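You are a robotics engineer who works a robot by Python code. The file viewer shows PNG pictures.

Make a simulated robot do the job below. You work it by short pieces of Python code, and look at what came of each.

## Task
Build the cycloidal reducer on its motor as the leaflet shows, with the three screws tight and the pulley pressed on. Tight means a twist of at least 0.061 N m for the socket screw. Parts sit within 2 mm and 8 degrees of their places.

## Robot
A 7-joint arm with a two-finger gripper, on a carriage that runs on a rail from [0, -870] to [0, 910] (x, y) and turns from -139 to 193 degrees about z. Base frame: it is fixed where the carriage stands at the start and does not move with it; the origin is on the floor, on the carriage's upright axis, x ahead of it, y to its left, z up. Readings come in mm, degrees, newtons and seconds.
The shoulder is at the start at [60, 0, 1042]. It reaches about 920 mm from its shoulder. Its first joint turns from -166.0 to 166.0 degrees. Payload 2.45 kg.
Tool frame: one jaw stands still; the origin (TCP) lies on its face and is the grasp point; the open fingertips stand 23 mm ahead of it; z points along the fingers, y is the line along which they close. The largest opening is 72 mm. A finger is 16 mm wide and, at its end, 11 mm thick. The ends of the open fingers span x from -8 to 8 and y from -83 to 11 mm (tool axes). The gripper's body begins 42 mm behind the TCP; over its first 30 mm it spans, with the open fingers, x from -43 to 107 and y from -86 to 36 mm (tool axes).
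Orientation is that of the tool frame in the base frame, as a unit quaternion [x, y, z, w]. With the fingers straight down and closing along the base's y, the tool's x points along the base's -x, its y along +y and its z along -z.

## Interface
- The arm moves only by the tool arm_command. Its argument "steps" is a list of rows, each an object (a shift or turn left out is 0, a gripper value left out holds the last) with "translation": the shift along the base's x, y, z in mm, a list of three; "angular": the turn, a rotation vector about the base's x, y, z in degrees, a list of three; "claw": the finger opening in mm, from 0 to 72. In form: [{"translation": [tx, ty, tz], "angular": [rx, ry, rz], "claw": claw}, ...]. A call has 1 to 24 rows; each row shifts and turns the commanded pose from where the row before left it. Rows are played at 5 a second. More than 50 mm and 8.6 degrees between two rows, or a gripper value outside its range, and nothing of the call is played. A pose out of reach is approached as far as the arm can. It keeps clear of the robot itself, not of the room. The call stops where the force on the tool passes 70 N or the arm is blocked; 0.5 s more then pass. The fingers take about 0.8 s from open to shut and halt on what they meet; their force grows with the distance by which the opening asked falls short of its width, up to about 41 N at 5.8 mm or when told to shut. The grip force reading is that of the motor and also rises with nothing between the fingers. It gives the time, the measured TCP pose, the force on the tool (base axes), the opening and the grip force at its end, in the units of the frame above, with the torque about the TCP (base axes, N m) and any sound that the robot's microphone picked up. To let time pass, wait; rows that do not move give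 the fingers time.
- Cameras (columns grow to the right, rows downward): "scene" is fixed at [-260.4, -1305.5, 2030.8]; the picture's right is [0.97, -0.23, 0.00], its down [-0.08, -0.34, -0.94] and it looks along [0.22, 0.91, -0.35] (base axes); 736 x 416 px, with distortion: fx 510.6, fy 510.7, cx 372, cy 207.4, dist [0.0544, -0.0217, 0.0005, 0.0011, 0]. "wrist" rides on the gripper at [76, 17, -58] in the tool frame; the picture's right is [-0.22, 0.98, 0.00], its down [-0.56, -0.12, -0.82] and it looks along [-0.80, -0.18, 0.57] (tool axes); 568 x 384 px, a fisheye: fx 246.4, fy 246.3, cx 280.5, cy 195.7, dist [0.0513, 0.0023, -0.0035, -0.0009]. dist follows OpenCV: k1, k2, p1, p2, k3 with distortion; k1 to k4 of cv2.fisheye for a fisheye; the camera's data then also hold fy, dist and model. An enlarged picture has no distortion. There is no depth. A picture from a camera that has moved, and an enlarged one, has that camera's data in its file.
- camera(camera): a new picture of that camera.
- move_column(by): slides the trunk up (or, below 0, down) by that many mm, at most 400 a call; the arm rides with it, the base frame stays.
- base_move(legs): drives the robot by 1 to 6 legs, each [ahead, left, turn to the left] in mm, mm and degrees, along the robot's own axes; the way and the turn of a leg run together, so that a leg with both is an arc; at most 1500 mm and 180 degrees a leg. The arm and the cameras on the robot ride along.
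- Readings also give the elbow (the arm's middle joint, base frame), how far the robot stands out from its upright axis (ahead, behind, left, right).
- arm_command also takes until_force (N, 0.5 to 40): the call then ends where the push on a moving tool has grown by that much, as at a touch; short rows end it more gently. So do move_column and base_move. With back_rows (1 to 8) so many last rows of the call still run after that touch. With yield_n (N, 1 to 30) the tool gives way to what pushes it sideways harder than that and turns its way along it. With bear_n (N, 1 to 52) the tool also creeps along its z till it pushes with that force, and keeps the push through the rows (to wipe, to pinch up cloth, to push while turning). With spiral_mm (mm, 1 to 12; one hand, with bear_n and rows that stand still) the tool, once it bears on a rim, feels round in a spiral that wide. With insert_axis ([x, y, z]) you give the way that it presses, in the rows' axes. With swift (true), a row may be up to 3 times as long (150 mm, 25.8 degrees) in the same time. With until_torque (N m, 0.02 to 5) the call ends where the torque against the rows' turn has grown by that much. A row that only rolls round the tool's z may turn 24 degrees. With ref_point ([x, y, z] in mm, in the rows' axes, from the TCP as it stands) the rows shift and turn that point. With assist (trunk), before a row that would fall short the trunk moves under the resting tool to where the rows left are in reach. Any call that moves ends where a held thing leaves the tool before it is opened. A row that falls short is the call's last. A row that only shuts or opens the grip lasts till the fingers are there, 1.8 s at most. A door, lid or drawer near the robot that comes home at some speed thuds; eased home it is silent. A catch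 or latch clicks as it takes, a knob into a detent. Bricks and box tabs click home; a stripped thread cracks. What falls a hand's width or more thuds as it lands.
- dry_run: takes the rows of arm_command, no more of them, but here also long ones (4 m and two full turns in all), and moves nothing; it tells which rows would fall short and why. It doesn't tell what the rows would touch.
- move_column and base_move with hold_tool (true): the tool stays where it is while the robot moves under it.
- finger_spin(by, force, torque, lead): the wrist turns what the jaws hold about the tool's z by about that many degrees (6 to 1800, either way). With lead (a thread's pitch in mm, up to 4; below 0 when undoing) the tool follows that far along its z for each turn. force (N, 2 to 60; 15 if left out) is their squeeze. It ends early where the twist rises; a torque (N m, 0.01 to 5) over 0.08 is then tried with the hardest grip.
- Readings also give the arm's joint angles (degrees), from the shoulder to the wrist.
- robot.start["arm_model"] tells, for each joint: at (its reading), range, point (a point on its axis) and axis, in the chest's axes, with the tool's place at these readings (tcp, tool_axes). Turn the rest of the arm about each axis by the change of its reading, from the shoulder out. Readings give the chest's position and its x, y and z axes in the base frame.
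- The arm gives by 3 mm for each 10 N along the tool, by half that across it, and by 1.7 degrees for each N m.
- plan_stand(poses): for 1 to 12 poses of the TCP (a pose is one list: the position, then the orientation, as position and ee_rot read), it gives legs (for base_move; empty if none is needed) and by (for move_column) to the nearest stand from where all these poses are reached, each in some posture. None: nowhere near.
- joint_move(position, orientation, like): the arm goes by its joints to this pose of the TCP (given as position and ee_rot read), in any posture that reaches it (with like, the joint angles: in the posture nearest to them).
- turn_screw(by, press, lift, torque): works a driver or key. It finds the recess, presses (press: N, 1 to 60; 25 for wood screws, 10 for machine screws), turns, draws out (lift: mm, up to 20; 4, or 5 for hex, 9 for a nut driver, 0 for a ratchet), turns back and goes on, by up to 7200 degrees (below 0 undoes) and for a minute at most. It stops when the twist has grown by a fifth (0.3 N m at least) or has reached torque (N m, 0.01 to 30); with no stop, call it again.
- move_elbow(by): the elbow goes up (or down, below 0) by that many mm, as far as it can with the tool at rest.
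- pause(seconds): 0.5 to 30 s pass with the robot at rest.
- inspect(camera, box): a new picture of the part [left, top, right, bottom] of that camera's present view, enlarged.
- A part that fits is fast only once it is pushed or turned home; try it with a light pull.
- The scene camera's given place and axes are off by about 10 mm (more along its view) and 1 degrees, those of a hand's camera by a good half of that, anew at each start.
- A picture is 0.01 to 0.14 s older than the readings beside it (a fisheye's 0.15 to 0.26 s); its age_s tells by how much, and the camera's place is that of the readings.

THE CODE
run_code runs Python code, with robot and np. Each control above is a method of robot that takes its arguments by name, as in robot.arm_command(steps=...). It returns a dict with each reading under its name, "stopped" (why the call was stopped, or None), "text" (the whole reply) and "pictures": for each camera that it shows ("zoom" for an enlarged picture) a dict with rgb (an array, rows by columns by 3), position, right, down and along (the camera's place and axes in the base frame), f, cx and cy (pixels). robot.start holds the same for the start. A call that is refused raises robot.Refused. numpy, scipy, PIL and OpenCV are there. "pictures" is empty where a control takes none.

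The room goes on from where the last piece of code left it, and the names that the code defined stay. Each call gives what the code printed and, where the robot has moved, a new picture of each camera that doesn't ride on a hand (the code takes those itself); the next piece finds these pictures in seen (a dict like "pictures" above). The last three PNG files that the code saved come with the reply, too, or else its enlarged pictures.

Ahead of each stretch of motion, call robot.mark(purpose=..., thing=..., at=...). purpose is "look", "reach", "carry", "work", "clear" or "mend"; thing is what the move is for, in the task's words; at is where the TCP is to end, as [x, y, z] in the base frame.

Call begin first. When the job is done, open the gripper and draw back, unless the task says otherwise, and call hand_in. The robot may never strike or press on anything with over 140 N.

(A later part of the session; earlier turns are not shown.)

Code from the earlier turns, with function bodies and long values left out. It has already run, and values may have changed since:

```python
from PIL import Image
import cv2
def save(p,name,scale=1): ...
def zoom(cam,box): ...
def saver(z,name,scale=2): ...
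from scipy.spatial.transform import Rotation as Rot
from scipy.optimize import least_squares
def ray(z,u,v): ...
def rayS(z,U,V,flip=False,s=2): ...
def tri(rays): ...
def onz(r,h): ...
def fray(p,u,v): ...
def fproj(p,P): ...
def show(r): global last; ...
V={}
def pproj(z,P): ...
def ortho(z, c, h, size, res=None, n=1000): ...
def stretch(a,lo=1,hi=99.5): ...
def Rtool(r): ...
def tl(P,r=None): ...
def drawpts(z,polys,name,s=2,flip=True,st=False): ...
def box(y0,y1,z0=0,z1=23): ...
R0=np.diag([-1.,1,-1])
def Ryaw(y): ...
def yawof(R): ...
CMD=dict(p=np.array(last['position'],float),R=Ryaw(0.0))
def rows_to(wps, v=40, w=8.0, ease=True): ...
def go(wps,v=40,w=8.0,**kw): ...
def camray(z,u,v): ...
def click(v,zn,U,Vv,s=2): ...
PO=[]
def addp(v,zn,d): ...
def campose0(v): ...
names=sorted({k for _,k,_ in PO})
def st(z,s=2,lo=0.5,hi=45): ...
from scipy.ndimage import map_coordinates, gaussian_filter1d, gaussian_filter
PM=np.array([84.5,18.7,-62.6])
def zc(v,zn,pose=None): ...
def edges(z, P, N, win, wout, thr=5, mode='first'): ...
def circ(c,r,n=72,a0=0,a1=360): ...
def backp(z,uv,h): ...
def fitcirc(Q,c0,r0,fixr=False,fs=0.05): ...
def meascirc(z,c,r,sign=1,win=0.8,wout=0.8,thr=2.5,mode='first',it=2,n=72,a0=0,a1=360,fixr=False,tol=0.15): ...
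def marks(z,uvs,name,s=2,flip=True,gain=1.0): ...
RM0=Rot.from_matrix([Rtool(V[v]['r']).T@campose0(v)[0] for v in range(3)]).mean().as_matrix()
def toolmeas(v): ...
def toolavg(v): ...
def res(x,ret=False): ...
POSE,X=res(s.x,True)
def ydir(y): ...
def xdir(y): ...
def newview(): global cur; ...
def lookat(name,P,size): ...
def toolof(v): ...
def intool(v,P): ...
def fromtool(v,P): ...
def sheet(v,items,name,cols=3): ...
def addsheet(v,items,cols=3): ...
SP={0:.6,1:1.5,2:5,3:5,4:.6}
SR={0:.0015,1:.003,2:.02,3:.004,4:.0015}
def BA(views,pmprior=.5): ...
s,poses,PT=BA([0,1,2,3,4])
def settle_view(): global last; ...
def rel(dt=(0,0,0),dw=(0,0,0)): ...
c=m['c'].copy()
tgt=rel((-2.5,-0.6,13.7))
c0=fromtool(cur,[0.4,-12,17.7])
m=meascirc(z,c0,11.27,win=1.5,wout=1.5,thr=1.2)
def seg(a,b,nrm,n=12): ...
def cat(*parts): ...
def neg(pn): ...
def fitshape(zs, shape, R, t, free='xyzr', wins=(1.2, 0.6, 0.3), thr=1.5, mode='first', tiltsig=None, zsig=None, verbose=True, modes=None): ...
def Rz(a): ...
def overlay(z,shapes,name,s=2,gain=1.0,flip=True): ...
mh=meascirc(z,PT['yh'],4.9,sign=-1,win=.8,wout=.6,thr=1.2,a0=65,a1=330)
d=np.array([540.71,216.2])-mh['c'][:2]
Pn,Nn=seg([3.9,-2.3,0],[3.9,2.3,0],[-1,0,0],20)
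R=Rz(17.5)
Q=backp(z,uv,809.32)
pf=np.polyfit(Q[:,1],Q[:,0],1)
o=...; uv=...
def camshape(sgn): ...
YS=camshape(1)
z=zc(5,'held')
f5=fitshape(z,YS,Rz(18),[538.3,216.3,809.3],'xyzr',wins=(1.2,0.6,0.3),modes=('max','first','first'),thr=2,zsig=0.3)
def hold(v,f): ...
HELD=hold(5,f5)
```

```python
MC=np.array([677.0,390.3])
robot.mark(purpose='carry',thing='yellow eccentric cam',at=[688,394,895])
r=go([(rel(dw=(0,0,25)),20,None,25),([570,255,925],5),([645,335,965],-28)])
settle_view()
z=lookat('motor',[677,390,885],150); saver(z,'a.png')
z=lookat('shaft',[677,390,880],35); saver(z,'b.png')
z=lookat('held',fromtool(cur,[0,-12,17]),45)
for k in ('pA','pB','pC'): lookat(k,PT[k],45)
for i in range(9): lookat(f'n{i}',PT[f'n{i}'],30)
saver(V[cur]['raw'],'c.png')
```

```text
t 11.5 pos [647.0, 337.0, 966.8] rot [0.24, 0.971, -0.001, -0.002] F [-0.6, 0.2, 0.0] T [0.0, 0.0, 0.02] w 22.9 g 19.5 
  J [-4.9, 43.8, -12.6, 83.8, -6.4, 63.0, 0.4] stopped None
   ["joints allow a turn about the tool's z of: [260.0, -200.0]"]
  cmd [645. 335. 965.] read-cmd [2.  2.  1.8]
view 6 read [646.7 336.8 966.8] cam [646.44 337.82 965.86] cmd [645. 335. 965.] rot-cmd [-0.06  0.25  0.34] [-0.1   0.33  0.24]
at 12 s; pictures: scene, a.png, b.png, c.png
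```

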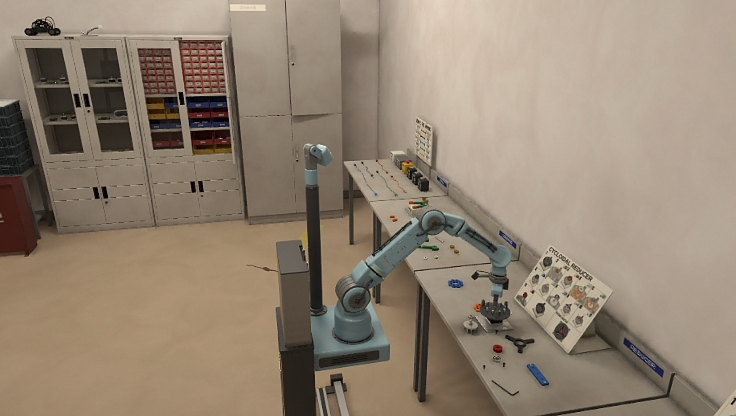

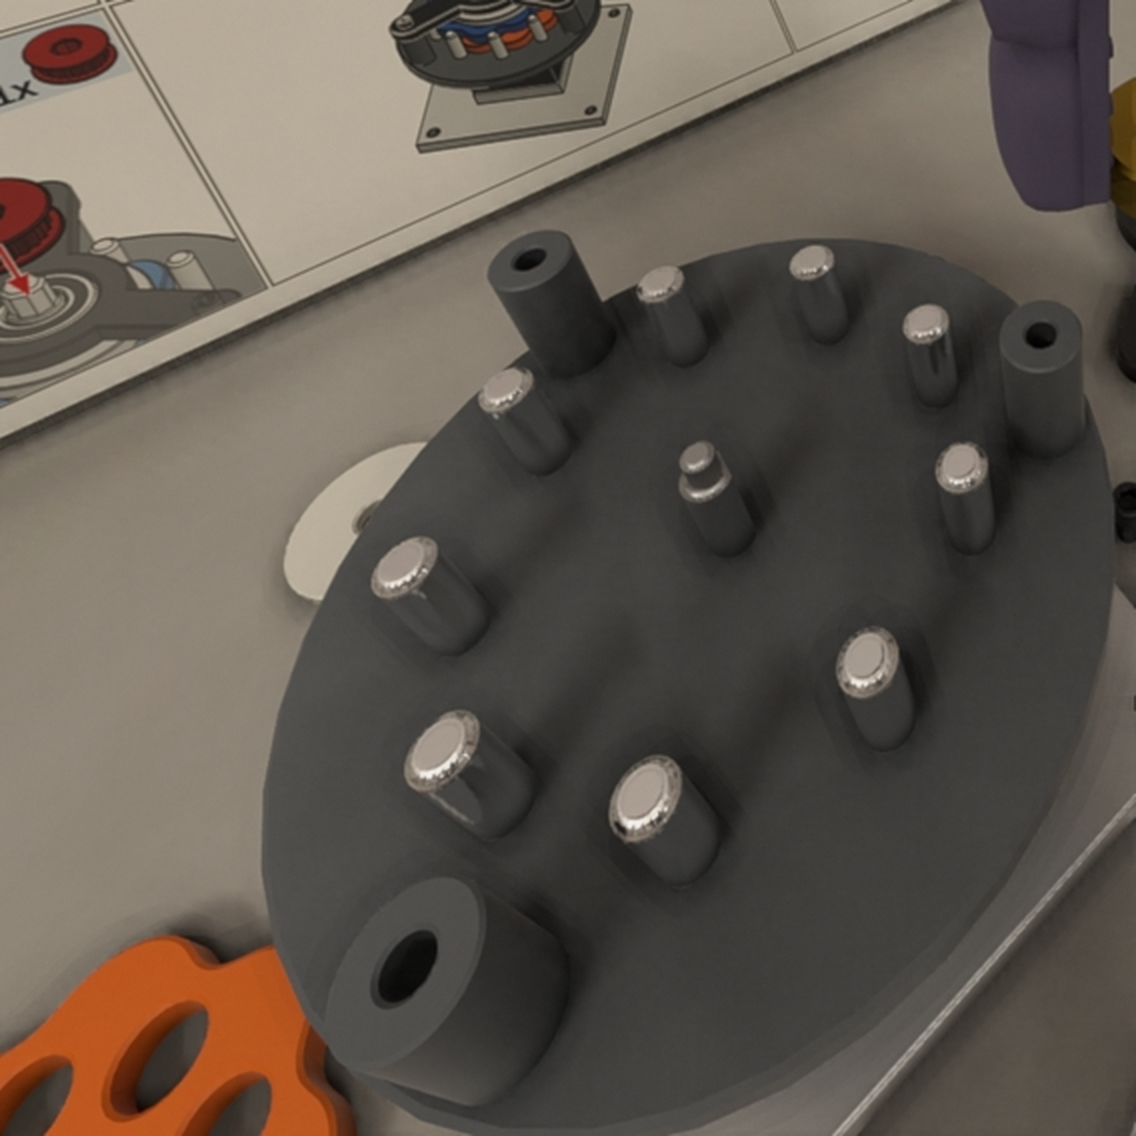

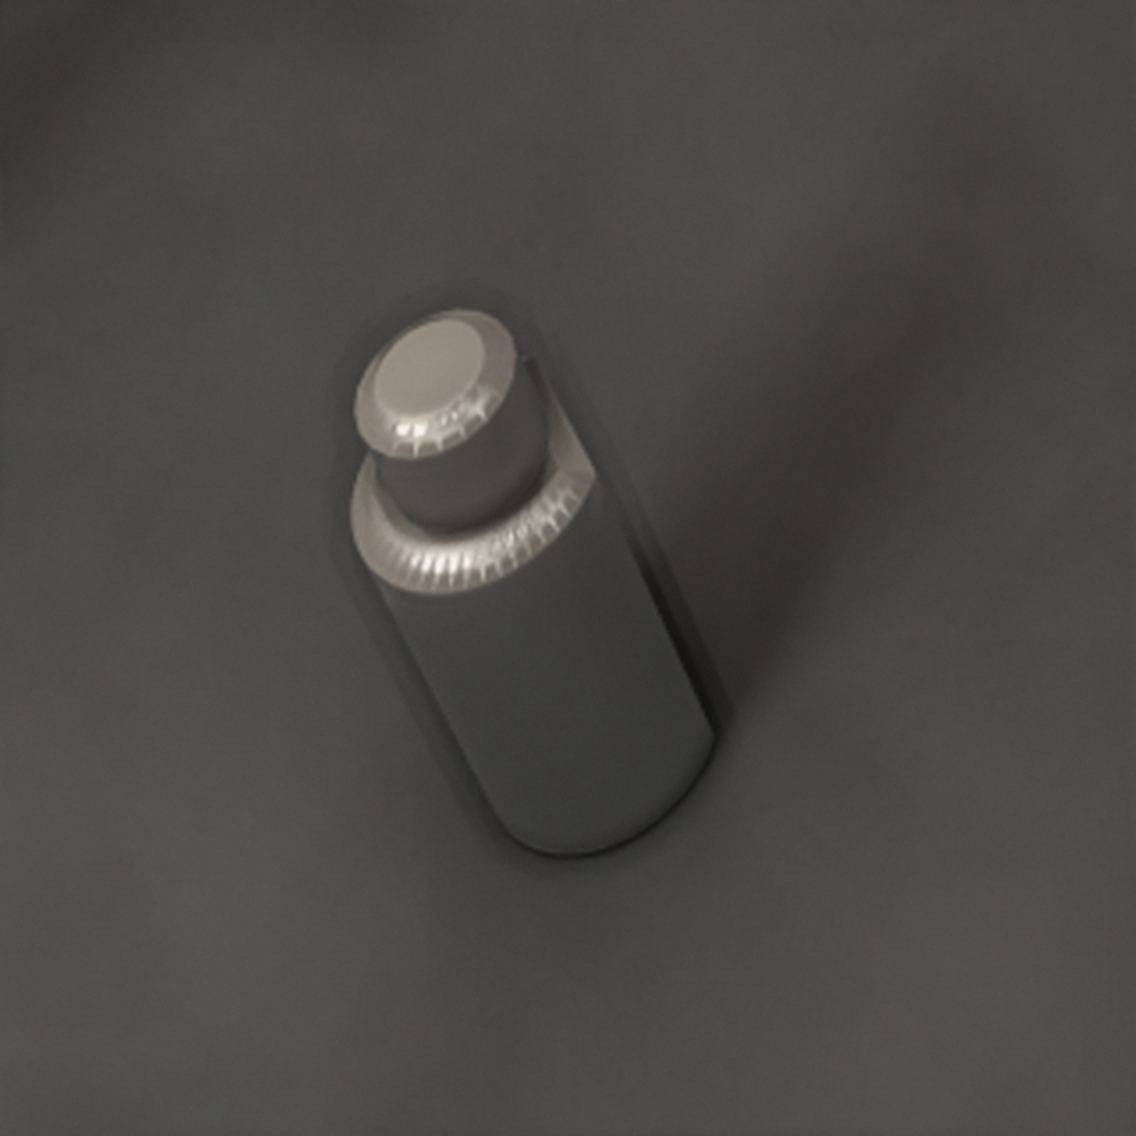

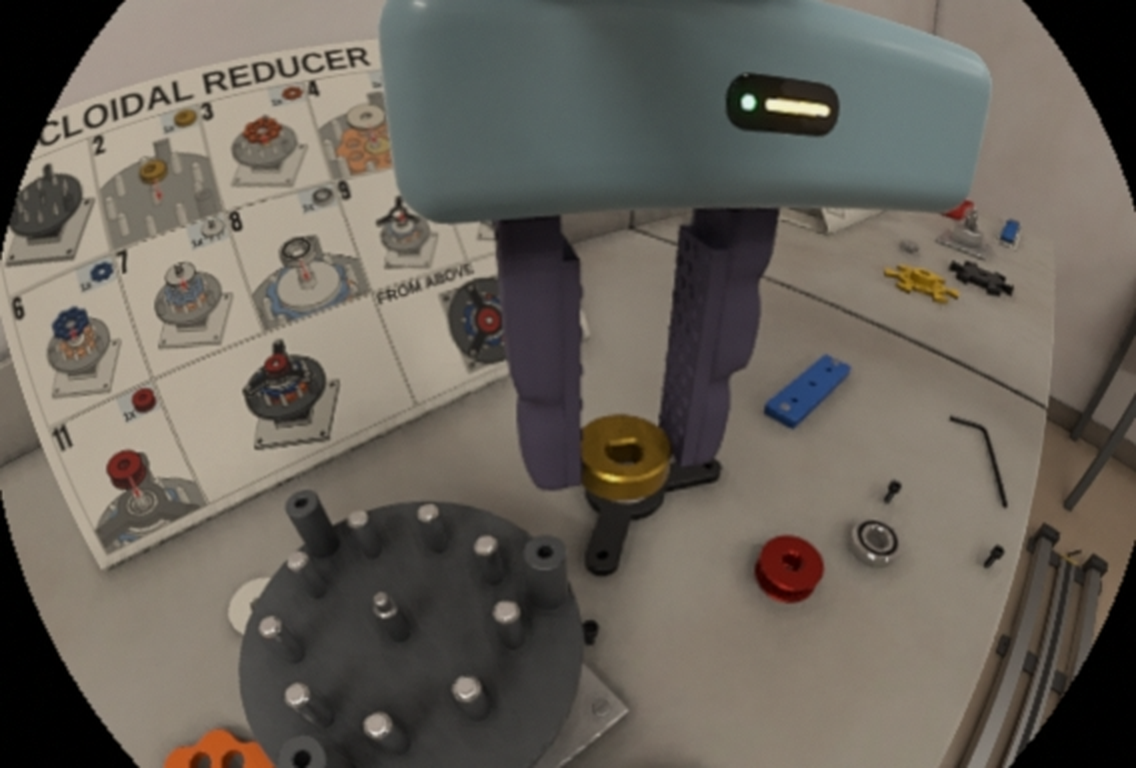

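```python
ims=[]
for k in [f'n{i}' for i in range(9)]+['pA','pB','pC']:
    a=ortho(zc(6,k),PT[k],PT[k][2],16,n=400); cv2.drawMarker(a,(200,200),(0,255,0),cv2.MARKER_CROSS,9,1); ims.append(a)
Image.fromarray(np.vstack([np.hstack(ims[i:i+4]) for i in (0,4,8)])).save('a.png')
```

```text
at 12 s; pictures: a.png
```

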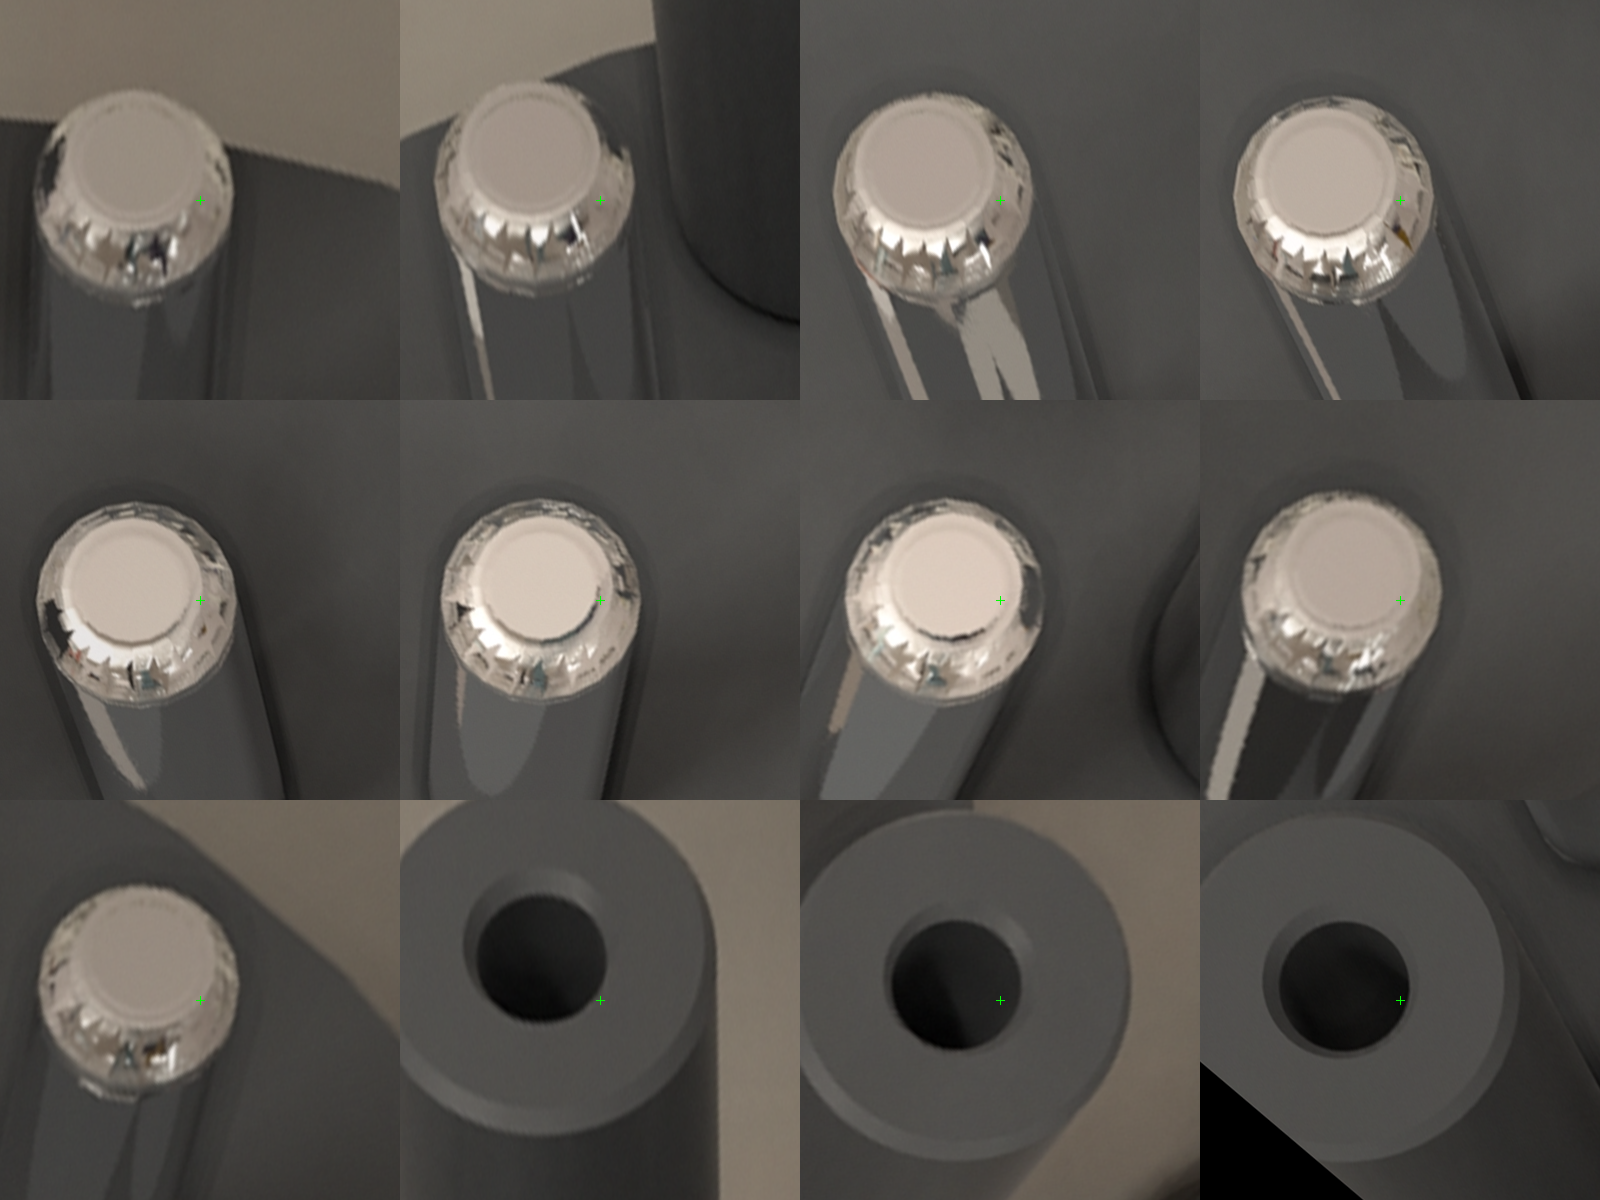

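```python
def setobs(v,k,P):
    global PO
    R,p=POSE[v]; d=R.T@(np.array(P)-p); PO=[o for o in PO if not(o[0]==v and o[1]==k)]; PO.append((v,k,d/np.linalg.norm(d)))
g=[(133,160),(529,152),(923,163),(1326,172),(134,580),(543,579),(955,576),(1352,564),(148,955),(539,945),(957,974),(1341,979)]
for i,k in enumerate([f'n{i}' for i in range(9)]+['pA','pB','pC']):
    c=PT[k]+[-(g[i][1]%400-199.5)*.04,-(g[i][0]%400-199.5)*.04,0]; z=zc(6,k)
    if k[0]=='n':
        m=meascirc(z,c,2.4,win=.4,wout=.4,thr=0.8,tol=.08); print(k,m['c']-c,round(m['r'],2),m['frac'])
    else:
        m=meascirc(z,c,6.45,win=.4,wout=.4,thr=0.8,tol=.08); m2=meascirc(z,c,3.05,-1,win=.4,wout=.4,thr=0.8,tol=.08); print(k,m['c']-c,round(m['r'],2),m['frac'],m2['c']-c,round(m2['r'],2),m2['frac'])
    setobs(6,k,m['c'])
for k in ('pA','pB','pC'):
    m=meascirc(zc(2,'motor'),PT[k],6.45,win=1,wout=.7,thr=1.5); setobs(2,k,m['c']); print(m['c']-PT[k],m['r'])
for n,k,s_ in [('scrA','sA',40),('scrB','sB',40),('scrC','sC',40),('sp1','sp1',40),('b1','b1',40),('b3','b3',40),('pulley','ph',50),('bearing','be',50)]:
    lookat(n,PT[k],s_)
lookat('washer',[770,440,803],70)
sheet(6,[('scrA','sA'),('scrB','sB'),('scrC','sC'),('sp1','sp1'),('b1','b1'),('b3','b3'),('pulley','ph'),('bearing','be'),('washer',None)],'a.png')
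```

```text
n0 [-0.07 -0.04  0.  ] 2.0 0.5138888888888888
n1 [ 0.03 -0.08  0.  ] 2.06 0.5277777777777778
n2 [-0.22 -0.07  0.  ] 2.04 0.5138888888888888
n3 [-0.17  0.05  0.  ] 2.05 0.5972222222222222
n4 [-0.04  0.03  0.  ] 1.88 0.625
n5 [-0.14  0.03  0.  ] 2.01 0.6388888888888888
n6 [-0.16  0.15  0.  ] 2.0 0.6111111111111112
n7 [-0.17  0.1   0.  ] 2.04 0.5833333333333334
n8 [-0.09  0.16  0.  ] 2.06 0.6805555555555556
pA [-0.22  0.    0.  ] 6.31 0.4305555555555556 [-0.04 -0.15  0.  ] 3.21 0.3888888888888889
pB [ 0.23 -0.05  0.  ] 6.21 0.3888888888888889 [-0.11 -0.17  0.  ] 3.12 0.4583333333333333
pC [0.16 0.13 0.  ] 6.32 0.2222222222222222 [-0.05  0.04  0.  ] 3.14 0.4722222222222222
[0.41 0.16 0.  ] 6.3808004840994705
[ 0.11 -0.05  0.  ] 6.4616819347540755
[0.1  0.11 0.  ] 6.465537337140171
at 12 s; pictures: a.png
```

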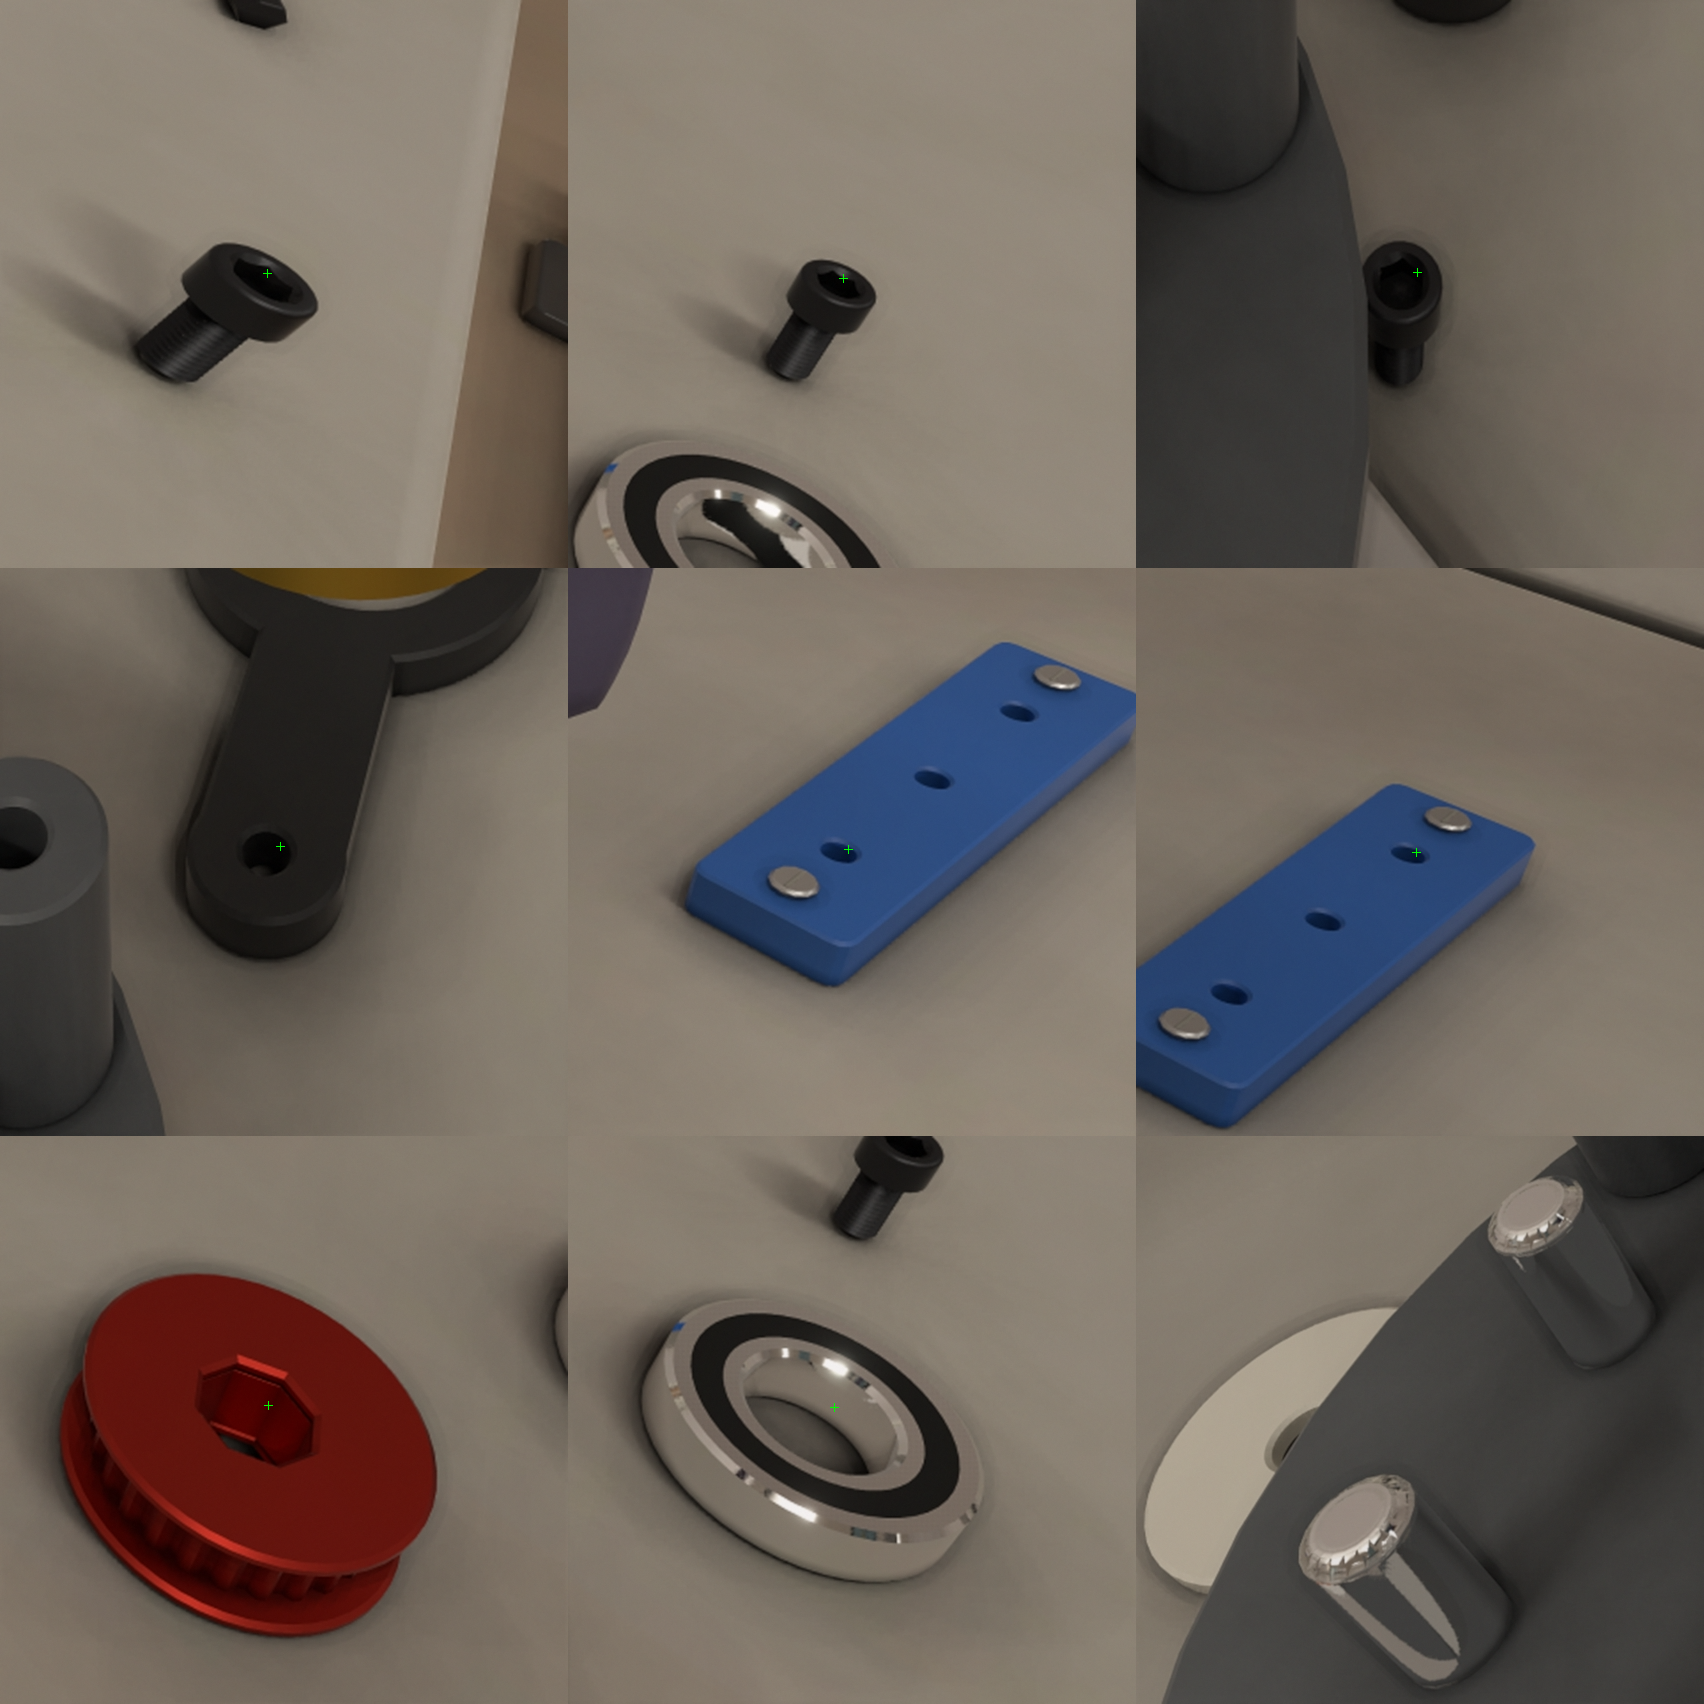

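```python
for i,k in enumerate([f'n{i}' for i in range(9)]+['pA','pB','pC']):
    c=PT[k]+[-(g[i][1]%400-199.5)*.04,-(g[i][0]%400-199.5)*.04,0]; z=zc(6,k)
    if k[0]=='p':
        m=meascirc(z,c,6.45,win=.4,wout=.4,thr=1.3,tol=.08); print(k,m['c']-c,round(m['r'],2),m['frac'])
    setobs(6,k,c)
addsheet(6,[('scrA','sA',264,278),('scrB','sB',839,284),('scrC','sC',1401,283),('sp1','sp1',267,851),('b1','b1',840,850),('b3','b3',1410,853),('pulley','ph',258,1410),('bearing','be',824,1412)])
PO=[o for o in PO if not(o[0] in (1,2) and o[1][0]=='n')]
m=meascirc(zc(6,'shaft'),PT['sh']+[1.6,2.6,0.3],1.75,win=.8,wout=.5,thr=2); print(m['c'],m['r'],m['frac']); marks(zc(6,'shaft'),[m['uv']],'a.png')
setobs(6,'sh',m['c']); PO=[o for o in PO if not(o[0] in (0,1,2) and o[1]=='sh')]
PO.append((2,'sh',click(2,'shaft',499,374)))
def BA(views,pmprior=.5):
    nv=len(views); vi={v:i for i,v in enumerate(views)}
    ta={v:toolavg(v) for v in views}; sp=np.array([[SP.get(v,.6)] for v in views]); sr=np.array([[SR.get(v,.0015)] for v in views])
    obs=[(v,k,d) for v,k,d in PO if v in vi]; ov=np.array([vi[v] for v,k,d in obs]); ok=np.array([names.index(k) for v,k,d in obs]); od=np.array([d for v,k,d in obs])
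    ni=[names.index(f'n{i}') for i in range(9)]; pi_=[names.index(k) for k in ('pA','pC','pB')]
    def res(x,ret=False):
        M=x[-7:]; x=x[:-7]
        m=x[:6]; dv=x[6:6+6*nv].reshape(nv,6); X=x[6+6*nv:].reshape(-1,3); poses={}
        for v in views:
            R,p=ta[v]; R=Rot.from_rotvec(dv[vi[v],3:]).as_matrix()@R
            poses[v]=(R@RM0@Rot.from_rotvec(m[3:6]).as_matrix(), p+R@(PM+m[:3])+dv[vi[v],:3])
        Rs=np.array([poses[v][0] for v in views]); ps=np.array([poses[v][1] for v in views])
        e=np.einsum('nji,nj->ni',Rs[ov],X[ok]-ps[ov]); D=np.linalg.norm(e,axis=1,keepdims=True)
        out=list(((e/D-od)*D/(0.05+0.0004*D)).ravel())
        out+=list(m[:3]/pmprior)+list(m[3:6]/0.01)+list((dv[:,:3]/sp).ravel())+list((dv[:,3:]/sr).ravel())
        zz=lambda k:X[names.index(k)][2]
        out+=[(zz('sA')-zz('sB'))/.1,(zz('sA')-zz('sC'))/.1,(zz('yh')-zz('gh'))/.2,(zz('b1')-zz('b3'))/.1,(zz('sp1')-zz('sp2'))/.1]
        a=np.radians(M[2]-10+40*np.arange(9)); out+=list(((X[ni]-np.c_[M[0]+M[3]*np.cos(a),M[1]+M[3]*np.sin(a),M[4]+0*a])/.02).ravel())
        a=np.radians(M[2]+10+120*np.arange(3)); out+=list(((X[pi_]-np.c_[M[0]+M[5]*np.cos(a),M[1]+M[5]*np.sin(a),M[6]+0*a])/.02).ravel())
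        out+=list((X[names.index('sh')][:2]-M[:2])/.02)
        if ret: return poses,X
        return np.array(out)
    s=least_squares(res,np.r_[np.zeros(6+6*nv),np.array([PT[k] for k in names]).ravel(),677,390,0,40,889,54,894.5],x_scale='jac')
    poses,X=res(s.x,True)
    print('cost',s.cost,'mount',s.x[:3],np.degrees(s.x[3:6]),'motor',s.x[-7:]); print(s.x[6:6+6*nv].reshape(nv,6)*[1,1,1,57.3,57.3,57.3])
    return s,poses,dict(zip(names,X))
for pp_ in (.5,5):
    s,poses,pt=BA([0,1,2,3,4,6],pp_); print({k:pt[k] for k in ('yh','sh','sA')})
```

```text
pA [ 0.   -0.05  0.  ] 6.54 0.8194444444444444
pB [-0.13 -0.16  0.  ] 6.55 0.7777777777777778
pC [-0.06  0.03  0.  ] 6.54 0.6527777777777778
[678.22 392.49 891.76] 1.5978434210370047 0.7916666666666666
cost 31.000389013566558 mount [-0.24 -0.11  0.  ] [-0.28  0.3   0.37] motor [677.77 391.94   0.22  40.01 889.73  55.06 894.97]
[[-0.03 -0.03  0.16  0.05  0.04 -0.07]
 [-0.46 -0.56  0.89 -0.   -0.1   0.05]
 [ 0.39  2.34  0.21  0.01  0.09  0.11]
 [ 0.83  0.45  4.29 -0.    0.04  0.08]
 [ 0.26  0.45  0.01 -0.03  0.01  0.06]
 [-0.17 -0.37 -0.38 -0.03 -0.03 -0.01]]
{'yh': array([539.21, 215.93, 809.44]), 'sh': array([677.77, 391.93, 892.41]), 'sA': array([510.5 , 122.68, 818.23])}
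cost 30.150359459093547 mount [-1.51 -0.64 -0.01] [-0.26  0.3   0.37] motor [678.75 391.22   0.21  39.98 889.81  55.01 895.05]
[[ 0.01  0.1   0.1   0.05  0.05 -0.07]
 [-0.37 -0.59  0.74 -0.01 -0.1   0.04]
 [ 0.19  1.85  0.18  0.01  0.08  0.11]
 [ 0.61 -0.01  4.38  0.    0.04  0.08]
 [ 0.04 -0.    0.1  -0.03  0.01  0.05]
 [ 0.01 -0.04 -0.39 -0.03 -0.04 -0.01]]
{'yh': array([540.26, 215.42, 809.61]), 'sh': array([678.75, 391.22, 892.5 ]), 'sA': array([511.57, 122.23, 818.36])}
at 12 s; pictures: a.png
```

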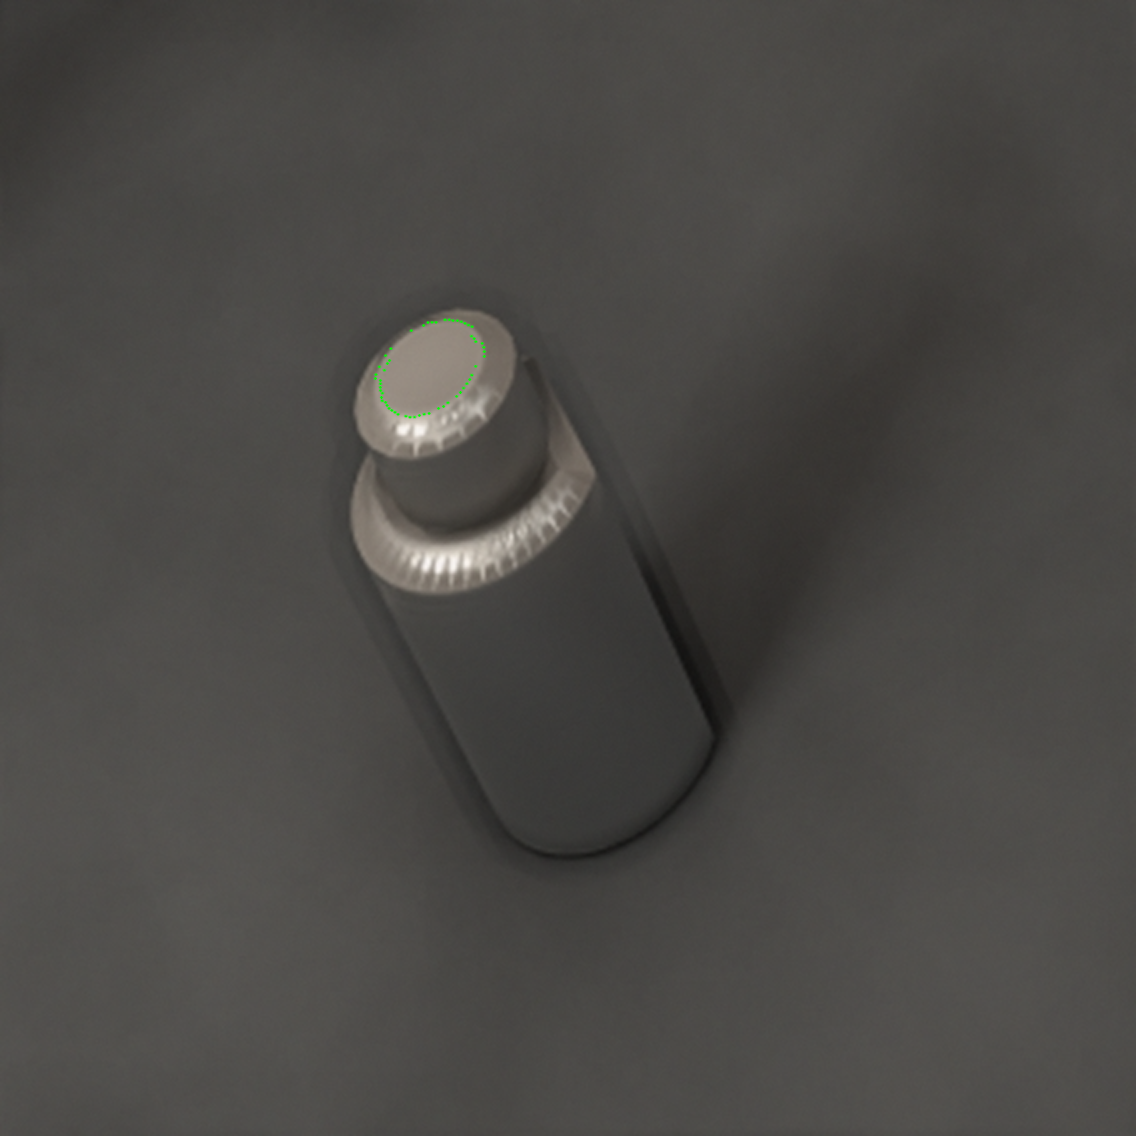

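```python
PM=np.array([83.7,18.25,-62.6])
s,poses,PT=BA([0,1,2,3,4,6],.05); POSE.update(poses); RM=RM0@Rot.from_rotvec(s.x[3:6]).as_matrix()
M=s.x[-7:]; MC=M[:2].copy(); PH=M[2]; ZPIN=M[4]; ZPOST=M[6]; ZSH=PT['sh'][2]
for k in names:
    if k[0]!='n': print(k,PT[k])
z=zc(6,'motor')
# plate rim: radius and height from concentricity
for h in (866,867,868,869,870):
    m=meascirc(z,[*MC,h],63.3,win=2.5,wout=2.5,thr=3,mode='max',n=180,a0=-80,a1=100); print(h,m['c'][:2]-MC,m['r'],m['frac'])
z=zc(6,'shaft'); ims=[]
for h in (886.5,868):
    a=ortho(z,MC,h,16,n=640); 
    for r_ in (4,2.4): cv2.circle(a,(320,320),int(r_*40),(0,255,0),1)
    cv2.line(a,(440,0),(440,640),(0,255,0),1); ims.append(a)
a=ortho(zc(2,'shaft'),MC,886.5,16,n=640);cv2.circle(a,(320,320),160,(0,255,0),1);cv2.line(a,(440,0),(440,640),(0,255,0),1);ims.append(a)
Image.fromarray(np.hstack(ims)).save('a.png')
Image.fromarray(ortho(zc(6,'washer'),[770,440],803.5,70)).save('b.png')
```

```text
cost 30.33442742600448 mount [-0. -0. -0.] [-0.27  0.3   0.37] motor [678.18 391.54   0.22  40.   889.77  55.04 895.01]
[[-0.    0.03  0.13  0.05  0.04 -0.07]
 [-0.43 -0.58  0.82 -0.   -0.1   0.05]
 [ 0.26  2.12  0.19  0.01  0.09  0.11]
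 [ 0.69  0.25  4.33  0.    0.04  0.08]
 [ 0.12  0.25  0.05 -0.03  0.01  0.05]
 [-0.07 -0.22 -0.38 -0.03 -0.04 -0.01]]
b1 [688.78  83.41 810.73]
b3 [688.94  19.45 810.75]
be [581.76 162.69 810.58]
gh [602.77 453.12 809.44]
pA [732.34 401.3  895.01]
pB [659.56 339.75 895.01]
pC [642.64 433.57 895.01]
ph [612.39 217.82 815.53]
sA [510.98 122.39 818.29]
sB [590.09 120.64 818.35]
sC [657.42 320.33 818.35]
sh [678.18 391.54 892.45]
sp1 [688.14 284.64 809.51]
sp2 [693.29 189.46 809.5 ]
yh [539.67 215.61 809.52]
866 [0.15 0.  ] 64.07865056671545 0.7333333333333333
867 [-0.45  0.01] 63.68512124096056 0.7333333333333333
868 [-1.05  0.01] 63.29352146366995 0.7388888888888889
869 [-1.64  0.02] 62.898133055111785 0.7333333333333333
870 [-2.24  0.02] 62.50672263468453 0.7333333333333333
at 12 s; pictures: a.png, b.png
```

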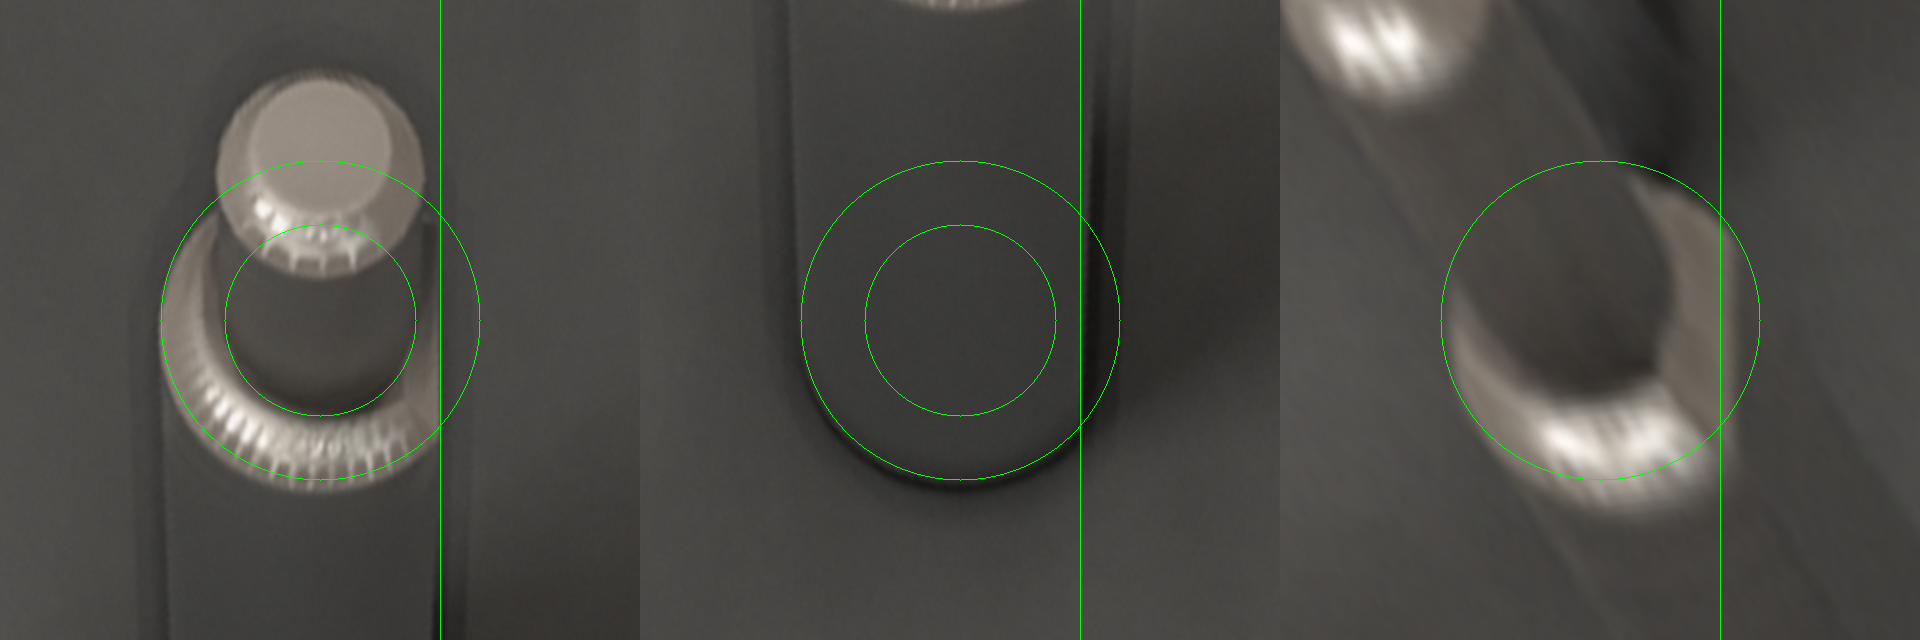

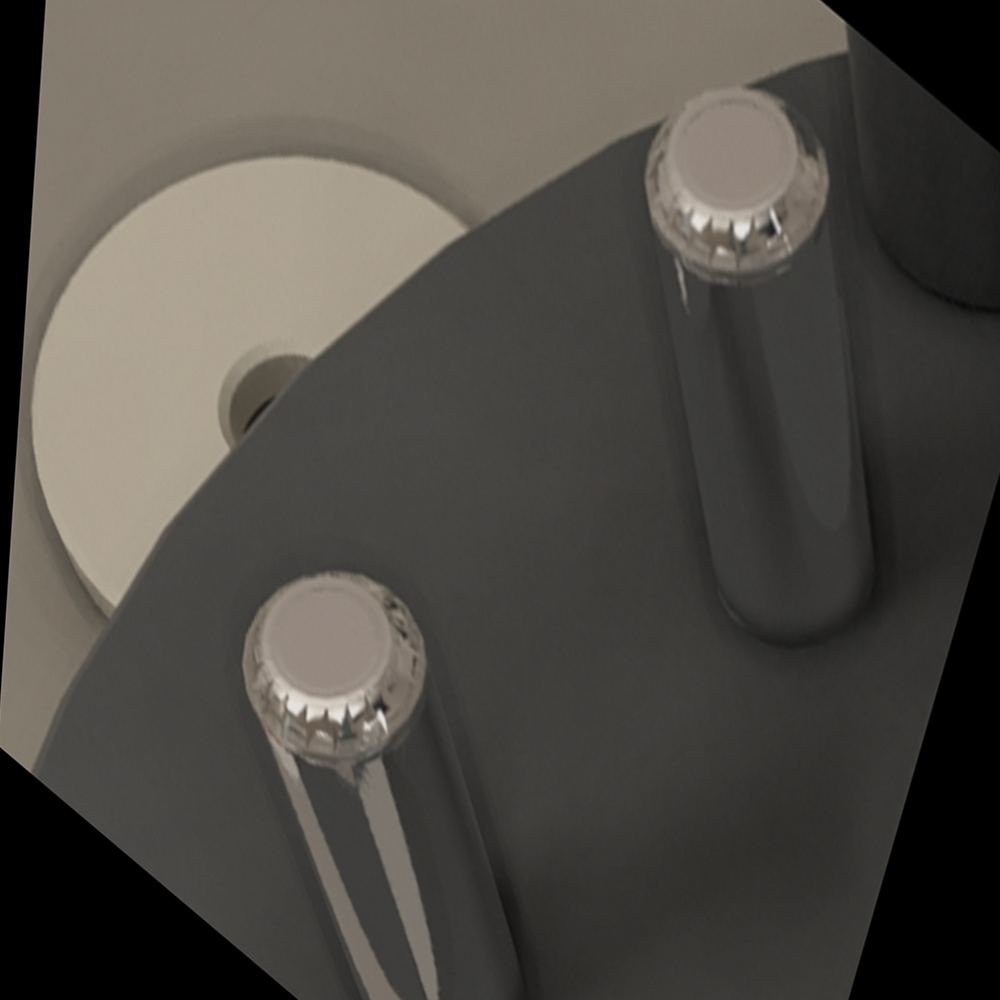

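```python
ZPL=867.3
POSTS={k:np.array([MC[0]+55.03*np.cos(np.radians(PH+a)),MC[1]+55.03*np.sin(np.radians(PH+a)),ZPOST]) for k,a in (('pA',10),('pC',130),('pB',250))}
PINS=[np.array([MC[0]+40*np.cos(np.radians(PH-10+40*i)),MC[1]+40*np.sin(np.radians(PH-10+40*i)),ZPIN]) for i in range(9)]
MO=np.array([*MC,ZPOST])
MS=cat(*[circ(POSTS[k]-MO,6.54,60) for k in POSTS],*[neg(circ(POSTS[k]-MO,3.05,40)) for k in POSTS])
def coarse(zs,shape,R,t,rng=3,step=0.25,yaws=(0,),cap=6):
    if isinstance(zs,dict): zs=[zs]
    P0,N0=shape; best=(-1,)
    G=[]
    for z in zs:
        sm=gaussian_filter(z['rgb'].astype(float),(1.5,1.5,0)); G.append((np.gradient(sm,axis=1),np.gradient(sm,axis=0)))
    g=np.arange(-rng,rng+1e-6,step); D=np.array([(a,b,0) for a in g for b in g])
    for yw in yaws:
        Rr=Rz(yw)@R; P=P0@Rr.T+t; T=np.cross([0,0,1],N0)@Rr.T; sc=np.zeros(len(D))
        for z,(gx,gy) in zip(zs,G):
            H,W_=gx.shape[:2]; u0=pproj(z,P); ins=(u0[:,0]>0)&(u0[:,0]<W_)&(u0[:,1]>0)&(u0[:,1]<H)
            if not ins.any(): continue
            tg=pproj(z,P[ins]+T[ins]*.05)-u0[ins]; tg/=np.linalg.norm(tg,axis=1,keepdims=True)
            uv=pproj(z,(P[ins][None]+D[:,None]).reshape(-1,3)).reshape(len(D),-1,2); u=np.clip(np.round(uv[...,0]).astype(int),0,W_-1); v=np.clip(np.round(uv[...,1]).astype(int),0,H-1)
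            gn=np.linalg.norm(gx[v,u]*(-tg[:,1])[None,:,None]+gy[v,u]*tg[:,0][None,:,None],axis=-1); gt=np.linalg.norm(gx[v,u]*(tg[:,0])[None,:,None]+gy[v,u]*tg[:,1][None,:,None],axis=-1)
            sc+=np.sqrt(np.clip(gn-gt,0,cap)).sum(1)
        i=np.argmax(sc)
        if sc[i]>best[0]: best=(sc[i],Rr,t+D[i])
    return best[1],best[2]
def locate(v=None,shape=None,zn=('pA','pB','pC'),take=True,pic=None,free='xyzrt',pts=None):
    v=v or cur; shape=shape or MS
    if take:
        for k in zn: lookat(k,(pts or POSTS)[k],40)
    zs=[zc(v,k) for k in zn]
    R,t=coarse(zs,shape,np.eye(3),MO,3,0.25)
    f=fitshape(zs,shape,R,t,free,wins=(0.7,0.4,0.25,0.2),thr=1.3,tiltsig=0.1,zsig=0.7,verbose=False)
    print('motor seen at',f['t']-MO,Rot.from_matrix(f['R']).as_rotvec(degrees=True),'in',[len(u) for u in f['uv']],'rms %.3f'%np.sqrt(np.mean(f['e'][f['ok']]**2)))
    Rc,pc=POSE[v]; POSE[v]=(f['R'].T@Rc,f['R'].T@(pc-f['t'])+MO)
    if pic: Image.fromarray(np.hstack([marks(z,[u],None,1,gain=1.6) for z,u in zip(zs,f['uv'])])).save(pic)
    Rt,pt=toolof(v); print('  tool at',pt,'cmd-true',V[v]['cmd'][0]-pt if 'cmd' in V[v] else None,'yaw %.2f'%yawof(Rt),'tilt',Rot.from_matrix(Rt@Ryaw(yawof(Rt)).T).as_rotvec(degrees=True))
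locate(6,take=False)
def inhand(v,H):
    Rt,pt=toolof(v); return Rt@H[0],pt+Rt@H[1]
R,t=inhand(6,HELD); z=zc(6,'held'); R,t=coarse(z,YS,R,t,2,.2); f=fitshape(z,YS,R,t,'xyzrt',wins=(.6,.3,.2),tiltsig=.5,thr=2); HELD=hold(6,f)
def toolfor(H,t,yaw):
    # level tool pose that puts the held part's origin at t with that yaw
    yw=yaw-(Rot.from_matrix(R0@H[0]).as_euler('xyz',degrees=True)[2]); return np.array(t,float)-Ryaw(yw)@H[1],yw
p,yw=toolfor(HELD,[*MC,ZSH+3+8],-90+PH); print(p,yw)
off=CMD['p']-toolof(6)[1]
r=go([(p+off+[-8,-12,22],yw+16),(p+off,yw,None,14)])
settle_view(); locate(pic='b.png')
z=lookat('held',fromtool(cur,[0,-12,22]),50); R,t=inhand(cur,HELD); f=fitshape(z,YS,R,t,'xyzrt',wins=(.6,.3,.2),tiltsig=.5,thr=2); marks(z,f['uv'],'a.png'); print(f['t'][:2]-MC)
```

```text
motor seen at [-0.2   0.06  0.25] [-0.11 -0.1  -0.05] in [87, 86, 73] rms 0.055
  tool at [646.87 336.88 965.66] cmd-true [-1.87 -1.88 -0.66] yaw -27.67 tilt [-0.    0.35  0.  ]
fit t [639.23 328.23 947.76] tilt [0.13 0.28] yaw -29.41 in 147 / 164 rms 0.026
in hand [  2.65 -11.15  17.95] yaw rel -1.7426548033830684
[689.42 389.27 921.4 ] -88.03881127879298
t 13.9 pos [687.2, 387.2, 922.1] rot [0.694, 0.72, 0.001, -0.001] F [0.1, -0.4, -0.3] T [-0.02, 0.01, 0.01] w 22.9 g 18.8 
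  J [-16.4, 54.7, -27.5, 74.0, 8.2, 67.6, 54.1] stopped None
   ["joints allow a turn about the tool's z of: [190.0, -270.0]"]
  cmd [687.55 387.39 920.74] read-cmd [-0.35 -0.19  1.36]
view 7 read [687.1 386.7 922.3] cam [690.32 389.35 922.76] cmd [687.55 387.39 920.74] rot-cmd [0.16 0.   0.47] [0.28 0.09 0.38]
motor seen at [0.89 0.86 0.49] [-0.02 -0.05 -0.06] in [90, 88, 89] rms 0.051
  tool at [687.86 387.17 922.03] cmd-true [-0.31  0.23 -1.29] yaw -87.55 tilt [0.24 0.1  0.  ]
fit t [676.58 389.43 904.17] tilt [0.19 0.17] yaw -89.33 in 147 / 164 rms 0.031
[-1.6  -2.11]
at 14 s; pictures: scene, b.png, a.png
```

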